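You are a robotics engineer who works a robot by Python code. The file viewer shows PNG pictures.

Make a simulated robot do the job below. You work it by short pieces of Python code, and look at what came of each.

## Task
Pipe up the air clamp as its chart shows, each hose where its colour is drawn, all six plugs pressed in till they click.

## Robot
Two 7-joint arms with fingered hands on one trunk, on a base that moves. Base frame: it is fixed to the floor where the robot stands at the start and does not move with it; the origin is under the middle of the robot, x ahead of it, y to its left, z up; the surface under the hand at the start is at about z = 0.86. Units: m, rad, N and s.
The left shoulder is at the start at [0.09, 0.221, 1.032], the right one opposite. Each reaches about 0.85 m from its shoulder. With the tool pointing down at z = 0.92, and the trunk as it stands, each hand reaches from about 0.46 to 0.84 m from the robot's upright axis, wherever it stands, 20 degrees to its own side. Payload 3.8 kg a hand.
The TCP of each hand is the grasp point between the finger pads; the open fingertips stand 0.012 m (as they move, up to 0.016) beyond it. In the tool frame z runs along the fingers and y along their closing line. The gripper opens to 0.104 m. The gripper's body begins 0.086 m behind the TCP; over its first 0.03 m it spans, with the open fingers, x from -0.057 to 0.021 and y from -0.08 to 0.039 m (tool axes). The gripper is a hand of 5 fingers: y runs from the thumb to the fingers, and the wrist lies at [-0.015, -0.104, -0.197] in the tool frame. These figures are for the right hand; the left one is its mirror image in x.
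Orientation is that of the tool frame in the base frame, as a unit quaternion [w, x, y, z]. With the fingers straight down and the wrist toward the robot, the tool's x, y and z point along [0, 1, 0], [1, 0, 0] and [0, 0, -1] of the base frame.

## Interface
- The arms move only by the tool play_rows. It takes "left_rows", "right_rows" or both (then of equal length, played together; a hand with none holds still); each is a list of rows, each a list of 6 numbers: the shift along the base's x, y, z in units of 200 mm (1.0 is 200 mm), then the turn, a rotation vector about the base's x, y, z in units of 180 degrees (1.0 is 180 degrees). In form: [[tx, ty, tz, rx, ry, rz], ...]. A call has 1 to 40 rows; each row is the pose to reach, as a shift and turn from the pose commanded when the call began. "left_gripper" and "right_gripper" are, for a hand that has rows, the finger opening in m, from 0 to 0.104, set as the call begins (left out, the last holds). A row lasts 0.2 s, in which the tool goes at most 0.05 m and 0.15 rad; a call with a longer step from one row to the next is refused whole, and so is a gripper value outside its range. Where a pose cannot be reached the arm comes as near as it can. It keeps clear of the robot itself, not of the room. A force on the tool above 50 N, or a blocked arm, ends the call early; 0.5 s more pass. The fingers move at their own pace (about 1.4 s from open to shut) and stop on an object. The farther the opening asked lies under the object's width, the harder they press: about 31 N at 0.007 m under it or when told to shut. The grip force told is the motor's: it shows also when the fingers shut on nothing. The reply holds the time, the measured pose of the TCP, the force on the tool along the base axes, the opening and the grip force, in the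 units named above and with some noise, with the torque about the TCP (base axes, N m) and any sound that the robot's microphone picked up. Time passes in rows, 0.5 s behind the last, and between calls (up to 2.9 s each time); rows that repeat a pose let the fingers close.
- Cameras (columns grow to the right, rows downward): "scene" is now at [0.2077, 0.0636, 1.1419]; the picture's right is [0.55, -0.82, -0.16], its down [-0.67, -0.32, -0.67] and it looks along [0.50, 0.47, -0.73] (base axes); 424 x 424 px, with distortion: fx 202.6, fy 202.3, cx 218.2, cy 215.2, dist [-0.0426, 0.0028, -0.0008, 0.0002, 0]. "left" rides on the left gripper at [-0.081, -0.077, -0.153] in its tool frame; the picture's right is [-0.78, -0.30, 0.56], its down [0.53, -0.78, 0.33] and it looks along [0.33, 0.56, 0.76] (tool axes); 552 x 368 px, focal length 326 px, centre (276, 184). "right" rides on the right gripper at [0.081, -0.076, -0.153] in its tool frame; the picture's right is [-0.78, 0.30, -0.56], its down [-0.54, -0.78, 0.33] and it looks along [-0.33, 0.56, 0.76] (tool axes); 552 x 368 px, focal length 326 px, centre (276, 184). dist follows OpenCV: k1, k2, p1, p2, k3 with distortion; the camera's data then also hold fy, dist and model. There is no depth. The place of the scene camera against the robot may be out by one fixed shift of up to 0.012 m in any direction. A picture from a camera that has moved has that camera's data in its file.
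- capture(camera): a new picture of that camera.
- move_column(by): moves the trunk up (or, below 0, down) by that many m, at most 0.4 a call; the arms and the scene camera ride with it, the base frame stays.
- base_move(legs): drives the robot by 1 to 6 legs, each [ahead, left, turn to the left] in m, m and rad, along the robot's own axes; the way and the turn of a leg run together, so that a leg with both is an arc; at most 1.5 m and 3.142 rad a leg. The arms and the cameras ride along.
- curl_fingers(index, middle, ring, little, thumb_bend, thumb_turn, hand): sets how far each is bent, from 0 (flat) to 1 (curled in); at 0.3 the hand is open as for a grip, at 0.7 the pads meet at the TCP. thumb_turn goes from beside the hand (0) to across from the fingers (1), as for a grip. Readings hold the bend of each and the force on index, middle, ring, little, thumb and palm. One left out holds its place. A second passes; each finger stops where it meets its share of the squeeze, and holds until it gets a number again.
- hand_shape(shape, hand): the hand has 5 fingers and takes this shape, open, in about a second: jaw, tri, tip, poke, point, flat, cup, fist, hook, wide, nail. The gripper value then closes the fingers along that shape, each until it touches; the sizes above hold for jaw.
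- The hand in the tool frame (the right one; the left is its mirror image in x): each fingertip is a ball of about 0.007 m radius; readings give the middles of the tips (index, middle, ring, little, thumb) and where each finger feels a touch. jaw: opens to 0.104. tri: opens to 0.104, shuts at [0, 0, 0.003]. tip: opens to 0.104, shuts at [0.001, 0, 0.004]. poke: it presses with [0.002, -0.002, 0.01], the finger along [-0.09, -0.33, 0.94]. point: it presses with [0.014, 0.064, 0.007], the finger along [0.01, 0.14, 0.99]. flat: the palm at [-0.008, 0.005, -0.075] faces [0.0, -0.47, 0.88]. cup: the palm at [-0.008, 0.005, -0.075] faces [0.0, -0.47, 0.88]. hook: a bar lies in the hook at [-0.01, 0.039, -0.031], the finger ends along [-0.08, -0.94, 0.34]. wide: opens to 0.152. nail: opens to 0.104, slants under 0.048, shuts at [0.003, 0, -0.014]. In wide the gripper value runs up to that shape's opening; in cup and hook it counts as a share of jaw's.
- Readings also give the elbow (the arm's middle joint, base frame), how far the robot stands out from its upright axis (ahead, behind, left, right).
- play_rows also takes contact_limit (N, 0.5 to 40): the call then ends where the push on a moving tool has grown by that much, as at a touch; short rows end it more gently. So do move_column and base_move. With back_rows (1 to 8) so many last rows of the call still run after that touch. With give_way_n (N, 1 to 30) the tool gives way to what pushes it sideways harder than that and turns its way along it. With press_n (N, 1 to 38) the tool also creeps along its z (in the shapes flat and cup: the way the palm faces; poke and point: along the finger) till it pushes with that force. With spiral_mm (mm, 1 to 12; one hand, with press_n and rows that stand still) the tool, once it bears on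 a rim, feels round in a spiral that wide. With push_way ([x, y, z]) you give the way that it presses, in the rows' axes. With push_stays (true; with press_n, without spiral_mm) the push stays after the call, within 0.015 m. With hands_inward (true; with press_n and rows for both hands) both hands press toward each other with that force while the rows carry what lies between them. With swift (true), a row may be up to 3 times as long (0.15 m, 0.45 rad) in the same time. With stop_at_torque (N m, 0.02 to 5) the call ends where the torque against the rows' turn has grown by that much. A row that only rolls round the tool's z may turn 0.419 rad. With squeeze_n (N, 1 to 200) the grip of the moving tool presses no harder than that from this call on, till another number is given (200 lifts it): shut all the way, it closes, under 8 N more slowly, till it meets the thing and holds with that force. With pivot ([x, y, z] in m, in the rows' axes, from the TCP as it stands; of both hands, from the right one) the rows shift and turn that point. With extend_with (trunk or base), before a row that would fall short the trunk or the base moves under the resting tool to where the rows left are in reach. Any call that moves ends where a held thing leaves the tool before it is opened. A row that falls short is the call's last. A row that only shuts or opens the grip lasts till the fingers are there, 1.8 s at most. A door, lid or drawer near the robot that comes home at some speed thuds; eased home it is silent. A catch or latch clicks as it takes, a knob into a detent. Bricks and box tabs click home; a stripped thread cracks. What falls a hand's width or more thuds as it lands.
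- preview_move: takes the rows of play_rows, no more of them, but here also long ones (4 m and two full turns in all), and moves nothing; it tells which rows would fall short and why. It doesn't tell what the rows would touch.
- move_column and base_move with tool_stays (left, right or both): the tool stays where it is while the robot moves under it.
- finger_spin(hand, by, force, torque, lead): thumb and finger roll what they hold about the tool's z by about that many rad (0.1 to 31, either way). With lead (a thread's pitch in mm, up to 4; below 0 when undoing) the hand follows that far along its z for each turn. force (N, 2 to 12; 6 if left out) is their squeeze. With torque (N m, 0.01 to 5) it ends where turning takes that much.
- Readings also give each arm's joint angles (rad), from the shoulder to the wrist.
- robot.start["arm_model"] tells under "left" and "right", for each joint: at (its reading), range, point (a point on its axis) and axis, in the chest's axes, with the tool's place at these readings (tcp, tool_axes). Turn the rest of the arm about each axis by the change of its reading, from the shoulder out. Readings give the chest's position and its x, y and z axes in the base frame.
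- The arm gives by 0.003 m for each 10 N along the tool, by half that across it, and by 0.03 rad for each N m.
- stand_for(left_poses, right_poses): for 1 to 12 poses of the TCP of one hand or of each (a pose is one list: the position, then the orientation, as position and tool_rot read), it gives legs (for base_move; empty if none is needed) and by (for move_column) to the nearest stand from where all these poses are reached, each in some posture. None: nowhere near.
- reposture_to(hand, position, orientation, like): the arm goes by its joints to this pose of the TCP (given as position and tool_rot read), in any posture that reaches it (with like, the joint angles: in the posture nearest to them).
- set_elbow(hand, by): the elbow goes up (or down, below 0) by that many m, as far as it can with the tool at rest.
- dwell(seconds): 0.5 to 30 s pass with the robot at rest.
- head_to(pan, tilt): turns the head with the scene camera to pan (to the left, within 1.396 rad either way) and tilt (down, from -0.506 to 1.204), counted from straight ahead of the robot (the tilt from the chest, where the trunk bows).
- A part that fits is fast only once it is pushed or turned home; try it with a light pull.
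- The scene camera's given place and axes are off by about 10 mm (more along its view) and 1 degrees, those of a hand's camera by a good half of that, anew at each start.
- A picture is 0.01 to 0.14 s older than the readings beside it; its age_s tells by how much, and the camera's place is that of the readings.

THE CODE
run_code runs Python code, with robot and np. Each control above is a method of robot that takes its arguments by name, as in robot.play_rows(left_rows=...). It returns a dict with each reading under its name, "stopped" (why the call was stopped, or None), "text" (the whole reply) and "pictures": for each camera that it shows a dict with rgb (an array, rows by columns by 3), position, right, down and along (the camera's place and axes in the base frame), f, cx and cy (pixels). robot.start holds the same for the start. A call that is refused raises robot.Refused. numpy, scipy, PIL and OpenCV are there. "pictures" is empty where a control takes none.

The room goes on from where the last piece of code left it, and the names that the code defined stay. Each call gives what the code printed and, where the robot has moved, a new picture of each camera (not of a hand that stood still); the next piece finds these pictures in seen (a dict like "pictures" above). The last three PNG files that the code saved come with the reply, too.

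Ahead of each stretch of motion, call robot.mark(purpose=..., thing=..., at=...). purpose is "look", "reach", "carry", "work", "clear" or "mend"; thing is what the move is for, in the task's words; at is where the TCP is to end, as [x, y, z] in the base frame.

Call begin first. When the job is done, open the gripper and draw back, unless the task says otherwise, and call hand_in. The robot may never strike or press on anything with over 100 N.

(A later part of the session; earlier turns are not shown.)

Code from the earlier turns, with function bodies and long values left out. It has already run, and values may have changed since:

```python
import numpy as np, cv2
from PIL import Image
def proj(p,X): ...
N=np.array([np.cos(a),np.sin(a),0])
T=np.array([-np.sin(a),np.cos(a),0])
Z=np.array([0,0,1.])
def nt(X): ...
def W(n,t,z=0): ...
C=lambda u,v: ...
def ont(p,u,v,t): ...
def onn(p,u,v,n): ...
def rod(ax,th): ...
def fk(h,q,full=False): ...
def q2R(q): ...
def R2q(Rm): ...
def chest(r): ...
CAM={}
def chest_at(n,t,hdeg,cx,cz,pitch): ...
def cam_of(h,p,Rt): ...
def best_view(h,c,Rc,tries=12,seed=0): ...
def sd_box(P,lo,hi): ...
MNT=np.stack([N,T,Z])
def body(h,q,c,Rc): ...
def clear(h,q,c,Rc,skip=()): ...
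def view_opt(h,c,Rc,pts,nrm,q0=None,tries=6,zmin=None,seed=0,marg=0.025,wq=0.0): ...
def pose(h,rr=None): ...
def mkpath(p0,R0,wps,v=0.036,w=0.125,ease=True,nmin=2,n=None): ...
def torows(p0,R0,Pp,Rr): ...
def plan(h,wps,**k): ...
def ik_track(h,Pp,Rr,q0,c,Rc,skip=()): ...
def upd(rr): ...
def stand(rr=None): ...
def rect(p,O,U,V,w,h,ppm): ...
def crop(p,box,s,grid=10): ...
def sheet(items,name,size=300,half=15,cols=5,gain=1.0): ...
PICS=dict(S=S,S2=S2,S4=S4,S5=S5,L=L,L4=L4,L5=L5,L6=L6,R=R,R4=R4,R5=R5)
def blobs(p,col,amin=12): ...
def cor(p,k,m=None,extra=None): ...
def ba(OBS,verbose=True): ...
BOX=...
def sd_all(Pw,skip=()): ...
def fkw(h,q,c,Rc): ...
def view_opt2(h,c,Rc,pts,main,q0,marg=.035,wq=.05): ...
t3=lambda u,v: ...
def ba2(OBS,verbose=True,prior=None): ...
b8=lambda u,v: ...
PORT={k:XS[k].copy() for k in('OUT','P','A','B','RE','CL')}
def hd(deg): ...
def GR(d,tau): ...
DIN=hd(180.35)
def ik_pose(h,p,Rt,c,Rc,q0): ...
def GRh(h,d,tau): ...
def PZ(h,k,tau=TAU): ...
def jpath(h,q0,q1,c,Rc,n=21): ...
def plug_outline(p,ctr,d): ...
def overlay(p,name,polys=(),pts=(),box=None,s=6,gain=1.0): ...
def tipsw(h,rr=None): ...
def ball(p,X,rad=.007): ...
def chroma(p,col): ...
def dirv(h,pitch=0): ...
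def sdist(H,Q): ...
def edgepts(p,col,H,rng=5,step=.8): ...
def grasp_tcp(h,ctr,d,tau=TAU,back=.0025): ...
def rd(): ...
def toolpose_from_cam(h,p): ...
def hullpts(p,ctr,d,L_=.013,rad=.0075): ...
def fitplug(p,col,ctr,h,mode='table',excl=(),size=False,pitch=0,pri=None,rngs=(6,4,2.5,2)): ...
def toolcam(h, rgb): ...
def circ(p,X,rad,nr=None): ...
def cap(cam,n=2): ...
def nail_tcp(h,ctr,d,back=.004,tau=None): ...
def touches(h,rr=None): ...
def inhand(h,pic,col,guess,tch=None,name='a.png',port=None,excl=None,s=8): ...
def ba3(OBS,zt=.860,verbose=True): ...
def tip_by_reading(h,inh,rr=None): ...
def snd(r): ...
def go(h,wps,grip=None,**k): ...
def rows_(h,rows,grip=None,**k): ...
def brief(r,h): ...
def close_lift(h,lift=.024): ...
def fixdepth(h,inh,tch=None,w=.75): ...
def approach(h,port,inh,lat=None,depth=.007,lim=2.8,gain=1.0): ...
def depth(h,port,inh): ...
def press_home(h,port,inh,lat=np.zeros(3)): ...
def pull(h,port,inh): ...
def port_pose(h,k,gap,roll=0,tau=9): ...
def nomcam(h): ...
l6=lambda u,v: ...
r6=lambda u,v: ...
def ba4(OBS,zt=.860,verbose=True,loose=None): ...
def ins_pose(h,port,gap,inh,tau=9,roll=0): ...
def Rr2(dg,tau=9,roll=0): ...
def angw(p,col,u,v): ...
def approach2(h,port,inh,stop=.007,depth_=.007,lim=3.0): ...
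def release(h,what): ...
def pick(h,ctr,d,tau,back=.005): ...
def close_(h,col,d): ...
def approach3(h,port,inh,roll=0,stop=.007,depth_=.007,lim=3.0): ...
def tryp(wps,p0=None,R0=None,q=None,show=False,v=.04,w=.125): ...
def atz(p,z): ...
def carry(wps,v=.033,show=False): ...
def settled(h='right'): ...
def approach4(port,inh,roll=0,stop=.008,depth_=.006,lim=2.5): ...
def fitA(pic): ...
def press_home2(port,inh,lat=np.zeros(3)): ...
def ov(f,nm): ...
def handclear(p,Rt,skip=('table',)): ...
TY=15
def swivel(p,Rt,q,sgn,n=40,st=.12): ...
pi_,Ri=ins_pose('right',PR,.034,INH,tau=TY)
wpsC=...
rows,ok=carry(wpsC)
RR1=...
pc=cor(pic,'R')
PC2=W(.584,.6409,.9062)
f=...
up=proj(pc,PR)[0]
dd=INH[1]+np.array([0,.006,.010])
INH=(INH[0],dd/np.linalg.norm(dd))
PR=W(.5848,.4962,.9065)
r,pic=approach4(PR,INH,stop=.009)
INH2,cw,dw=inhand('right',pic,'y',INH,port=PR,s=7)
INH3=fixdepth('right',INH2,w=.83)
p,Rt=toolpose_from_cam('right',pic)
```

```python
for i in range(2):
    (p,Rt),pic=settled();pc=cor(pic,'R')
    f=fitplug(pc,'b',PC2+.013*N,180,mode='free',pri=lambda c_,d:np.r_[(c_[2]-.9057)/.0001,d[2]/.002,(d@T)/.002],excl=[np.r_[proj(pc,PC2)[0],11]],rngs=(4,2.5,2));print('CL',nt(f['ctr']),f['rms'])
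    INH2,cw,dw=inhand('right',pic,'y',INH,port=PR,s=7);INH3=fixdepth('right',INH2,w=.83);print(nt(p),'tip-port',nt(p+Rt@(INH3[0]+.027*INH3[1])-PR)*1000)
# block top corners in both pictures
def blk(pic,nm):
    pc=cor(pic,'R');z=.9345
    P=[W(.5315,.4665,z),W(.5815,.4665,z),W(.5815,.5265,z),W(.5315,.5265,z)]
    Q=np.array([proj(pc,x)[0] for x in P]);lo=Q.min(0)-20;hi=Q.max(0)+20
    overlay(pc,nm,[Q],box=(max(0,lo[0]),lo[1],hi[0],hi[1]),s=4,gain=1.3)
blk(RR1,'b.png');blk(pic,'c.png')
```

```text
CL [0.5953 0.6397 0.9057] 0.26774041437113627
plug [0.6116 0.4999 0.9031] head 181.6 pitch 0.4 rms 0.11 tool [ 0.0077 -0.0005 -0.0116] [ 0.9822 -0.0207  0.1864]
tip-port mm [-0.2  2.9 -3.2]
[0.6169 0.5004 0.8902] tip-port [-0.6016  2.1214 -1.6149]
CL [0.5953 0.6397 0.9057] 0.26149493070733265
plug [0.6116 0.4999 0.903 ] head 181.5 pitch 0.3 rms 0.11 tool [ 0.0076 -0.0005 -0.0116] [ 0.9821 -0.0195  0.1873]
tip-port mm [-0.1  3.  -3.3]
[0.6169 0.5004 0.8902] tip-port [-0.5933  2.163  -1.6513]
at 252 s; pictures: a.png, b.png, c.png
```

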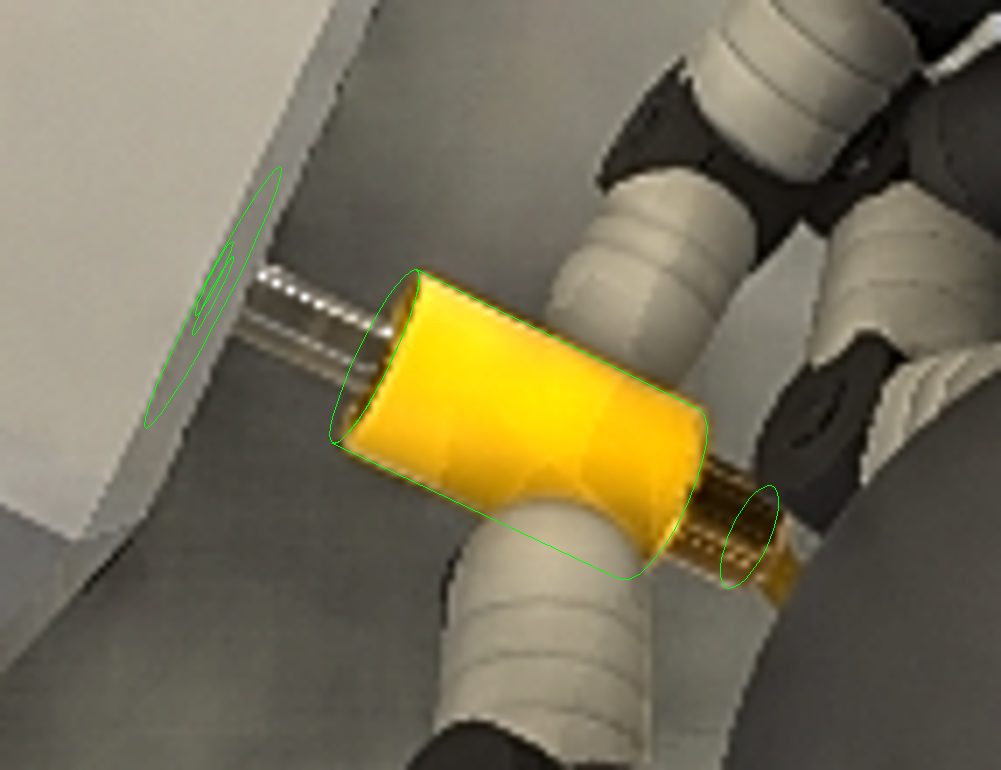

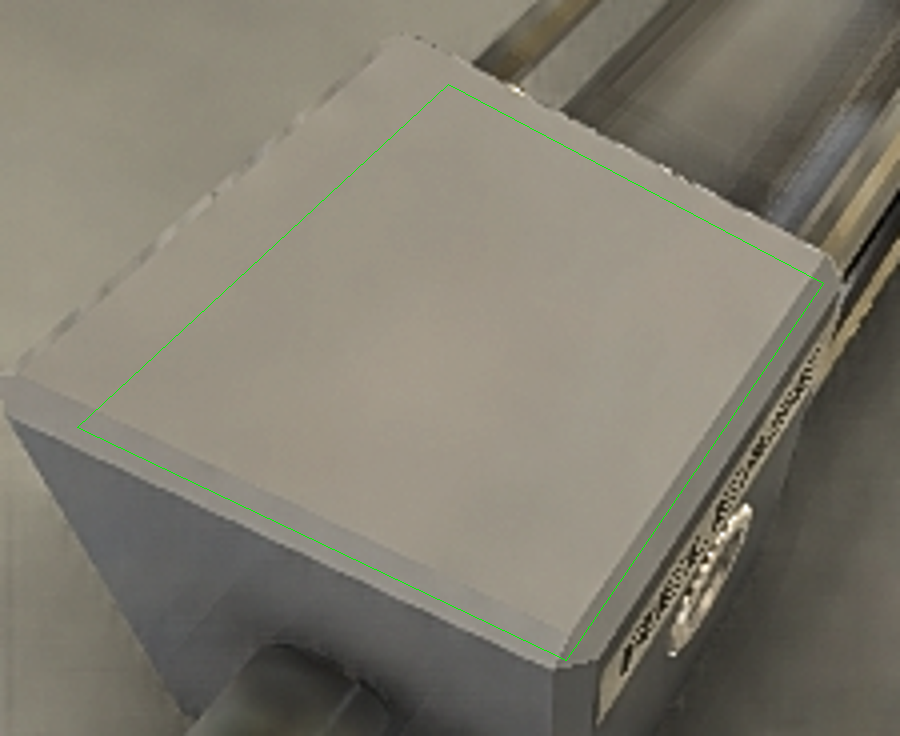

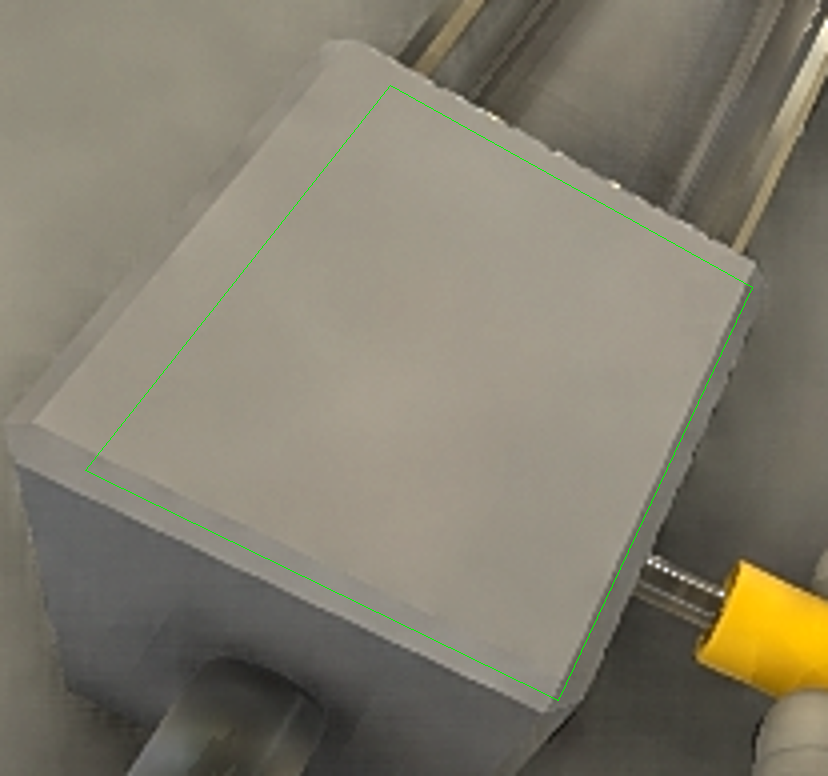

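```python
INH=INH3
robot.mark(purpose="mend",thing="yellow hose plug into cylinder RELEASE",at=[float(x) for x in pose('right')[0]+DIN*.005])
sh=-.0024*T+.0012*Z
r=rows_('right',[-DIN*.002+sh*.4,-DIN*.0022+sh,-DIN*.0015+sh]+[DIN*s+sh for s in np.arange(-.0005,.0066,.001)],contact_limit=2.5)
(p,Rt),pic=settled();print(nt(p),'tip-port',nt(p+Rt@(INH[0]+.027*INH[1])-PR)*1000)
INH2,cw,dw=inhand('right',pic,'y',INH,port=PR,s=7);INH3=fixdepth('right',INH2,w=.83);print('tip-port',nt(p+Rt@(INH3[0]+.027*INH3[1])-PR)*1000)
```

```text
stopped in row 11 (right hand): the force on the tool changed by as much as was asked; the commanded pose now lies on the row's line, as far along as the tool got | t 254.3 | pos [0.6138 0.4984 0.8935] | F [ 0.8 -0.6 -0.4] | open 0.0099 grip 3.6 [4.1, 0.1, 0.1, 0.0, 4.0, 0.1]
    right_touch [[0.0033, 0.0071, -0.0141], None, None, None, [0.0023, -0.0083, -0.0147]]
[0.6124 0.4986 0.8934] tip-port [-5.2292  0.2225  1.2844]
plug [0.6069 0.4978 0.9066] head 182.7 pitch 0.7 rms 0.11 tool [ 0.0079 -0.0007 -0.012 ] [ 0.984  -0.037   0.1739]
tip-port mm [-4.9  0.3  0.4]
tip-port [-5.2348 -0.3305  1.7421]
at 254 s; pictures: scene, right, a.png
```

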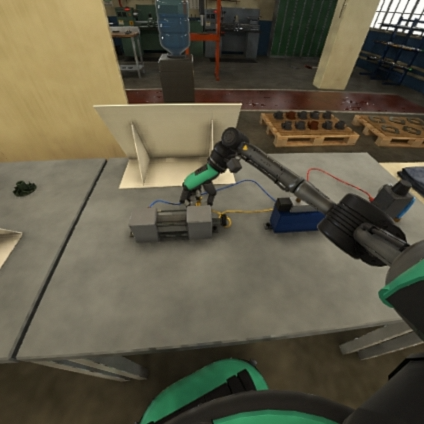

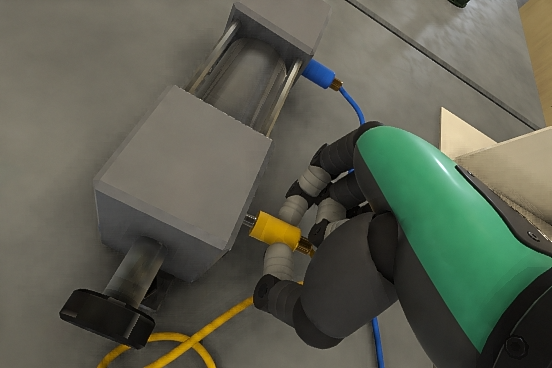

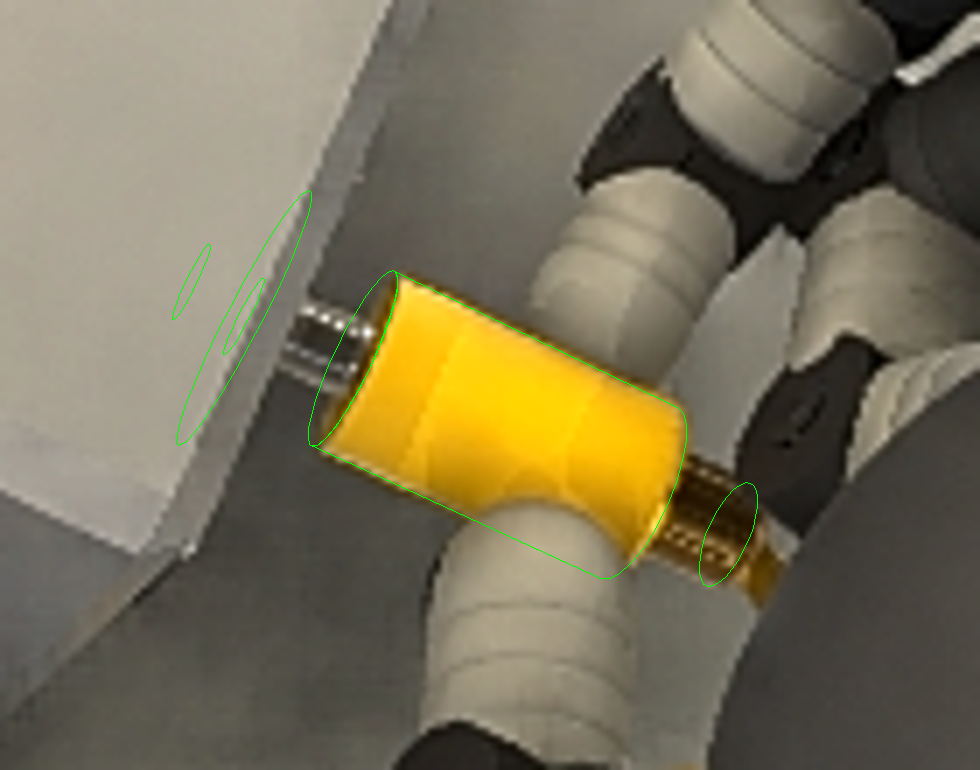

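```python
INH=INH3
robot.mark(purpose="work",thing="yellow hose plug into cylinder RELEASE",at=[float(x) for x in pose('right')[0]+DIN*.010])
r,ok=press_home2(PR,INH,lat=-.0007*Z-.0008*T)
print(ok,r.get('heard'))
```

```text
None | t 255.7 | pos [0.6064 0.4968 0.8934] | F [ 5.2  1.4 -2.4] | open 0.0082 grip 15.8 [13.4, 0.0, 0.1, 0.0, 12.3, 0.1]
    right_touch [[0.0031, 0.007, -0.0141], None, None, None, [0.0024, -0.0081, -0.0157]]
depth 3.7787726259023584 11.183354616525653
None | t 258.2 | pos [0.5992 0.4972 0.8928] | F [16.3  2.1 -1.9] | open 0.0079 grip 24.3 [21.5, 0.0, 0.0, 0.0, 18.9, 0.0]
    right_mean force [11.91, 7.68, -1.8]
    right_touch [[0.0024, 0.0069, -0.014], None, None, None, [0.0008, -0.0063, -0.0155]]
    heard snap
depth 18.392084346972826 [-0.1, 0.22, -0.06]
True snap
at 258 s; pictures: scene, right
```

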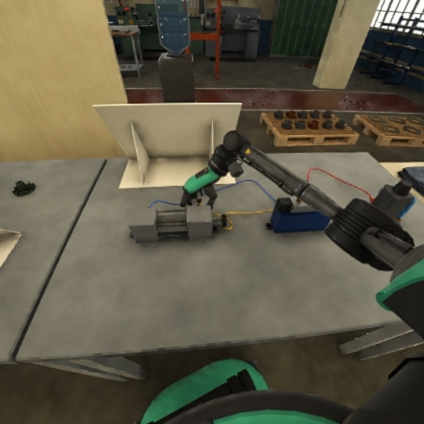

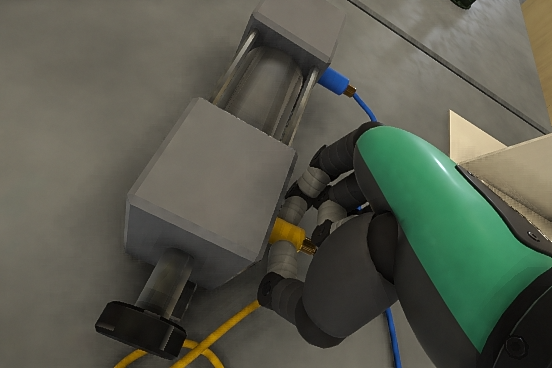

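```python
r=pull('right',PR,INH)
if depth('right',PR,INH)>12 and (MNT@np.array(r['right_mean force']))[0]<-3:
    r=release('right',"yellow hose plug in cylinder RELEASE")
    p0,R0=pose('right');q0=np.array(r['right_joint angles']);c,Rc=chest(r)
    BOX['plugRE']=([.584,.489,.898],[.62,.504,.913])
    p1=p0+.008*N-.028*R0[:,2]
    wpsE=[(p1,R0),(W(.615,.485,.985),Rr2(180,tau=15,roll=5)),(W(.61,.33,1.13),Rr2(180,tau=15,roll=30))]
    Pp,Rr,o=tryp(wpsE,show=True)
    rowsE=torows(p0,R0,Pp,Rr);print(robot.preview_move(right_rows=rowsE)['text'][:200])
    pE,RE_=wpsE[-1];Rk=RE_@CAM['right'][1];pk=dict(pic);pk['position']=pE+RE_@CAM['right'][0];pk['right'],pk['down'],pk['along']=Rk.T
    print(nt(pk['position']),{k:proj(pk,v+.013*N)[0].round(0) for k,v in PORT.items()})
```

```text
None | t 259.6 | pos [0.6035 0.4978 0.8932] | F [-7.7 -1.2 -1.4] | open 0.0071 grip 23.7 [22.1, 0.1, 0.0, 0.0, 23.0, 0.0]
    right_mean force [-6.78, -4.05, -1.29]
    right_touch [[0.0027, 0.0073, -0.0143], None, None, None, [0.0032, -0.0079, -0.0153]]
pull depth 14.123424296220216 mean F [-7.8235 -1.0789 -1.29  ]
None | t 262.5 | pos [0.6054 0.4962 0.8934] | F [-0.1 -0.3  0.2] | open 0.0233 grip 0.1 [0.1, 0.1, 0.0, 0.1, 0.1, 0.0]
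    right_mean force [0.06, -0.05, -0.29]
[0.615 0.496 0.909] [ 0.94  0.61 -0.67  1.25 -1.64  1.47  2.3 ] 0.0 0.004
[0.618 0.494 0.945] [ 1.02  0.61 -0.69  1.24 -1.63  1.55  2.37] 0.0 0.025
[0.615 0.486 0.981] [ 1.1   0.61 -0.71  1.24 -1.6   1.64  2.45] 0.0 0.054
[0.613 0.475 1.011] [ 1.18  0.63 -0.74  1.25 -1.6   1.72  2.51] 0.0001 0.082
[0.611 0.457 1.039] [ 1.26  0.65 -0.79  1.25 -1.59  1.79  2.55] 0.0001 0.108
[0.61  0.433 1.066] [ 1.35  0.69 -0.84  1.25 -1.56  1.87  2.57] 0.0001 0.113
[0.61  0.404 1.09 ] [ 1.43  0.73 -0.9   1.24 -1.54  1.94  2.57] 0.0002 0.116
[0.61  0.37  1.112] [ 1.56  0.8  -1.05  1.23 -1.47  1.98  2.55] 0.0002 0.119
[0.61  0.342 1.125] [ 1.67  0.85 -1.2   1.22 -1.41  1.99  2.52] 0.0001 0.122
[0.61 0.33 1.13] [ 1.74  0.88 -1.3   1.22 -1.38  1.98  2.49] 0.0001 0.123
10 maxerr 0.0002 minclear 0.054 max q4 1.25 max q2 0.88 max dq 0.15
every row is in reach
right fingertips at the last pose, as now bent (base frame): [[0.424, 0.564, 1.132], [0.445, 0.568, 1.17], [0.461, 0.574, 1.175], [0.473, 0.58, 1.178], [0.438, 0.535, 1.152]]
[0.5707 0.3474 1.3141] {'OUT': array([ 97., 524.]), 'P': array([179., 347.]), 'A': array([197., 308.]), 'B': array([215., 271.]), 'RE': array([298.,  92.]), 'CL': array([343.,  -5.])}
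at 263 s; pictures: scene, right
```

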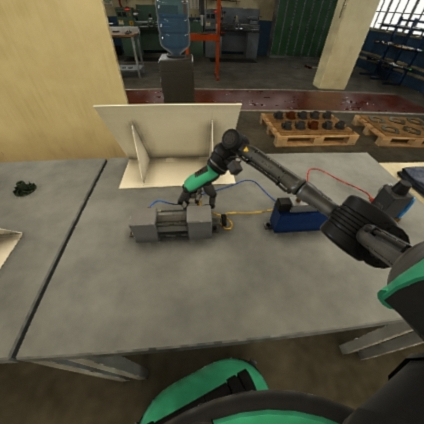

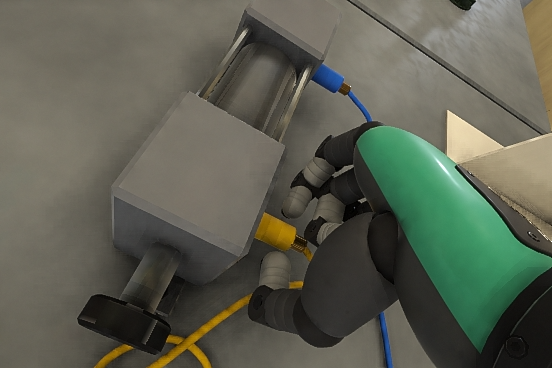

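```python
wpsE[-1]=(W(.61,.32,1.12),Rr2(180,tau=15,roll=28))
Pp,Rr,o=tryp(wpsE);rowsE=torows(p0,R0,Pp,Rr)
robot.mark(purpose="clear",thing="air clamp hoses",at=[float(x) for x in wpsE[-1][0]])
r=upd(robot.play_rows(right_rows=rowsE,right_gripper=.05));brief(r,'right');print(r.get('heard'))
pic=cap('right',3);pc=cor(pic,'R')
PP={k:W(nt(v)[0],nt(v)[1]+.0005,.9055) for k,v in PORT.items()}
overlay(pc,'a.png',[hullpts(pc,v+.013*N,DIN) for k,v in PP.items() if k!='OUT'],box=(100,0,420,368),s=3,gain=1.3)
S=cap('scene',3);Sc=cor(S,'S');overlay(Sc,'b.png',[hullpts(Sc,PP['OUT']+.013*N,DIN)],box=(120,130,424,270),s=4,gain=1.2)
```

```text
10 maxerr 0.0002 minclear 0.055 max q4 1.26 max q2 0.91 max dq 0.14
None | t 265.0 | pos [0.6113 0.322  1.1195] | F [-0.1 -0.3 -0.5] | open 0.0502 grip 0.0 [0.0, 0.0, 0.0, 0.0, 0.0, 0.0]
None
at 265 s; pictures: scene, right, a.png, b.png
```

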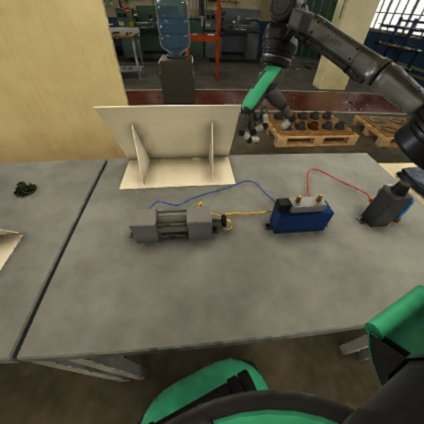

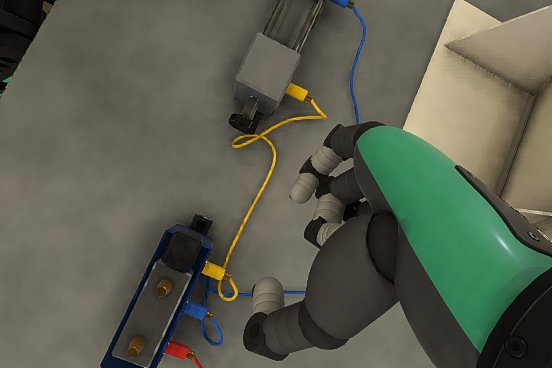

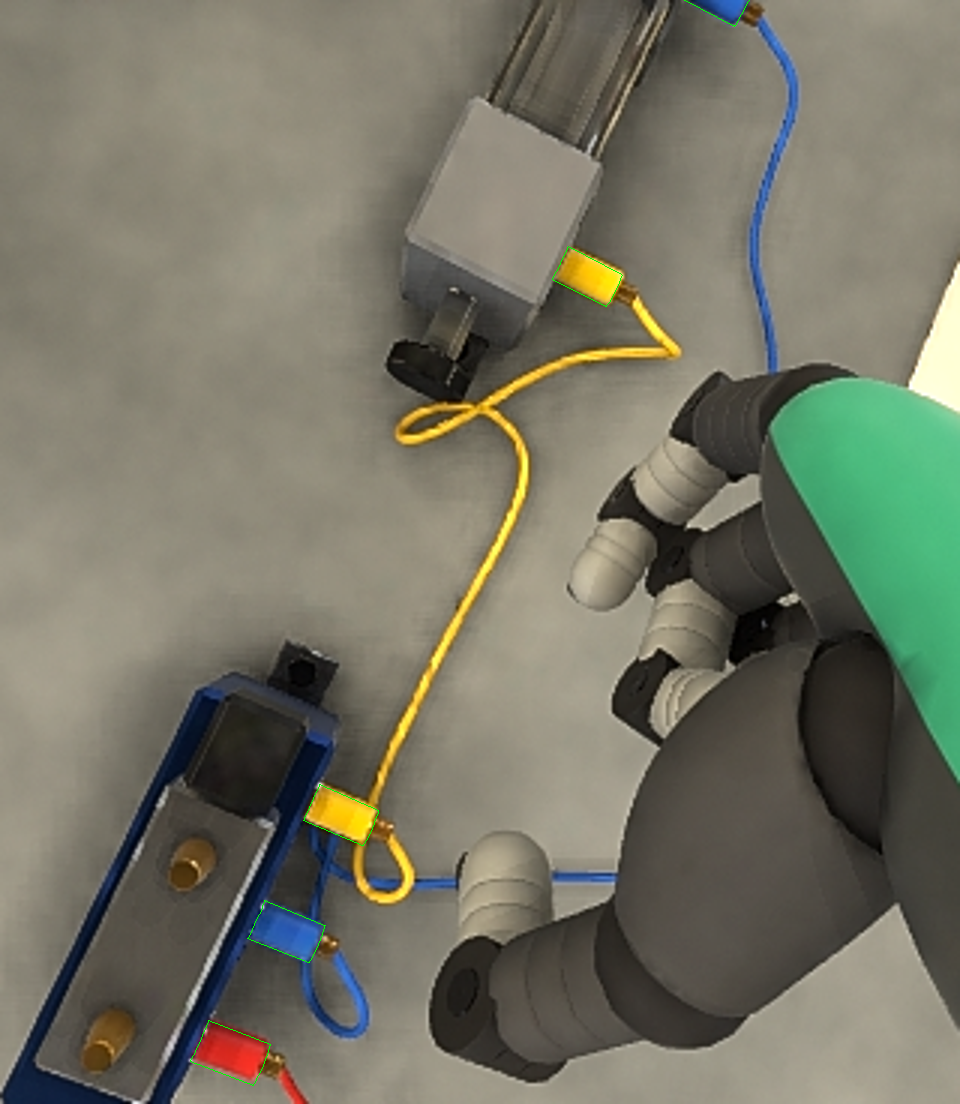

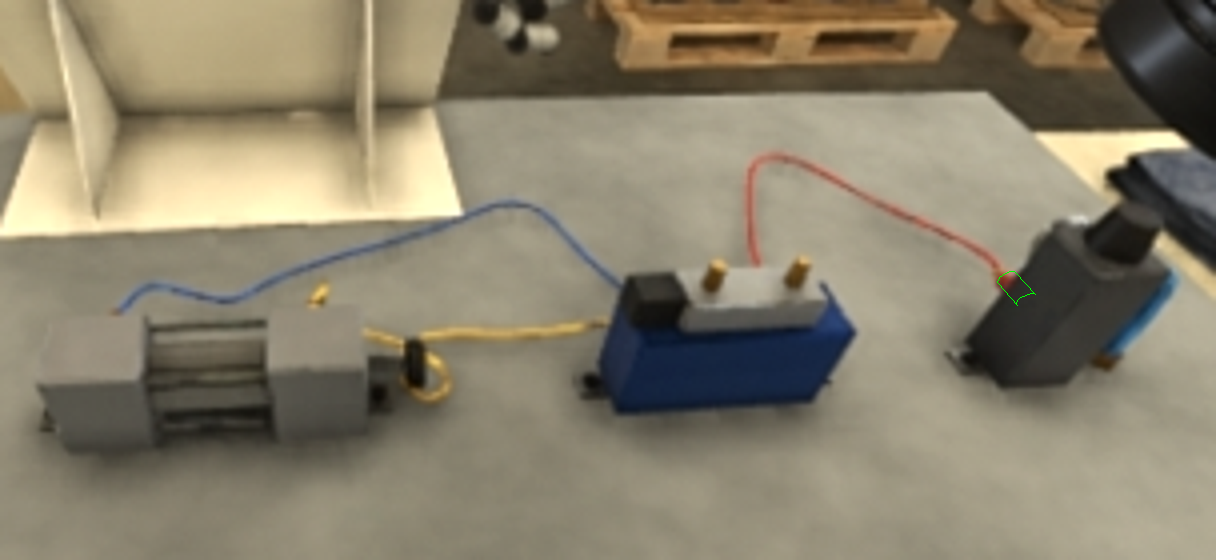

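```python
im=Image.fromarray(PICS['L6']['rgb']);im.resize((1656,1104),Image.BICUBIC).save('a.png')
print(r['left_opening'],r['right_opening'],nt(pose('left')[0]),nt(pose('right')[0]))
```

```text
0.0247 0.0502 [0.294  0.8884 1.1578] [0.6113 0.322  1.1195]
at 265 s; pictures: a.png
```

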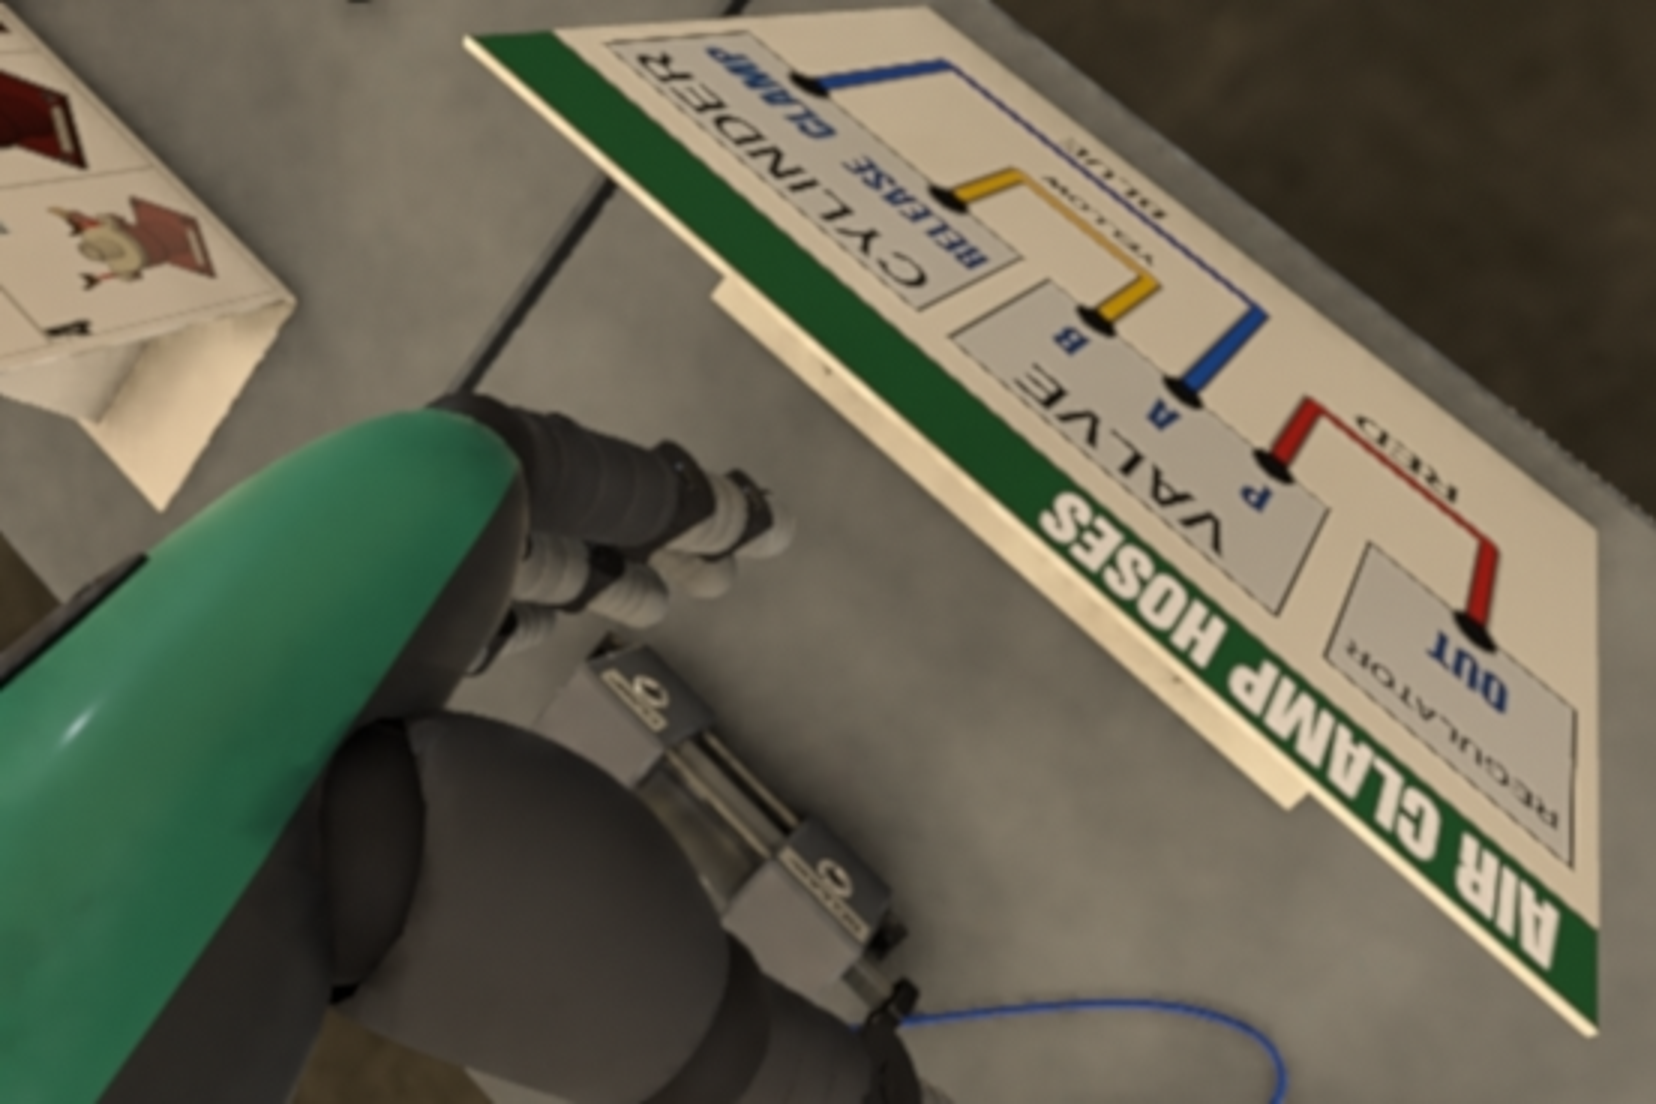

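Request:
hand_in()

```text
Handed in.
```

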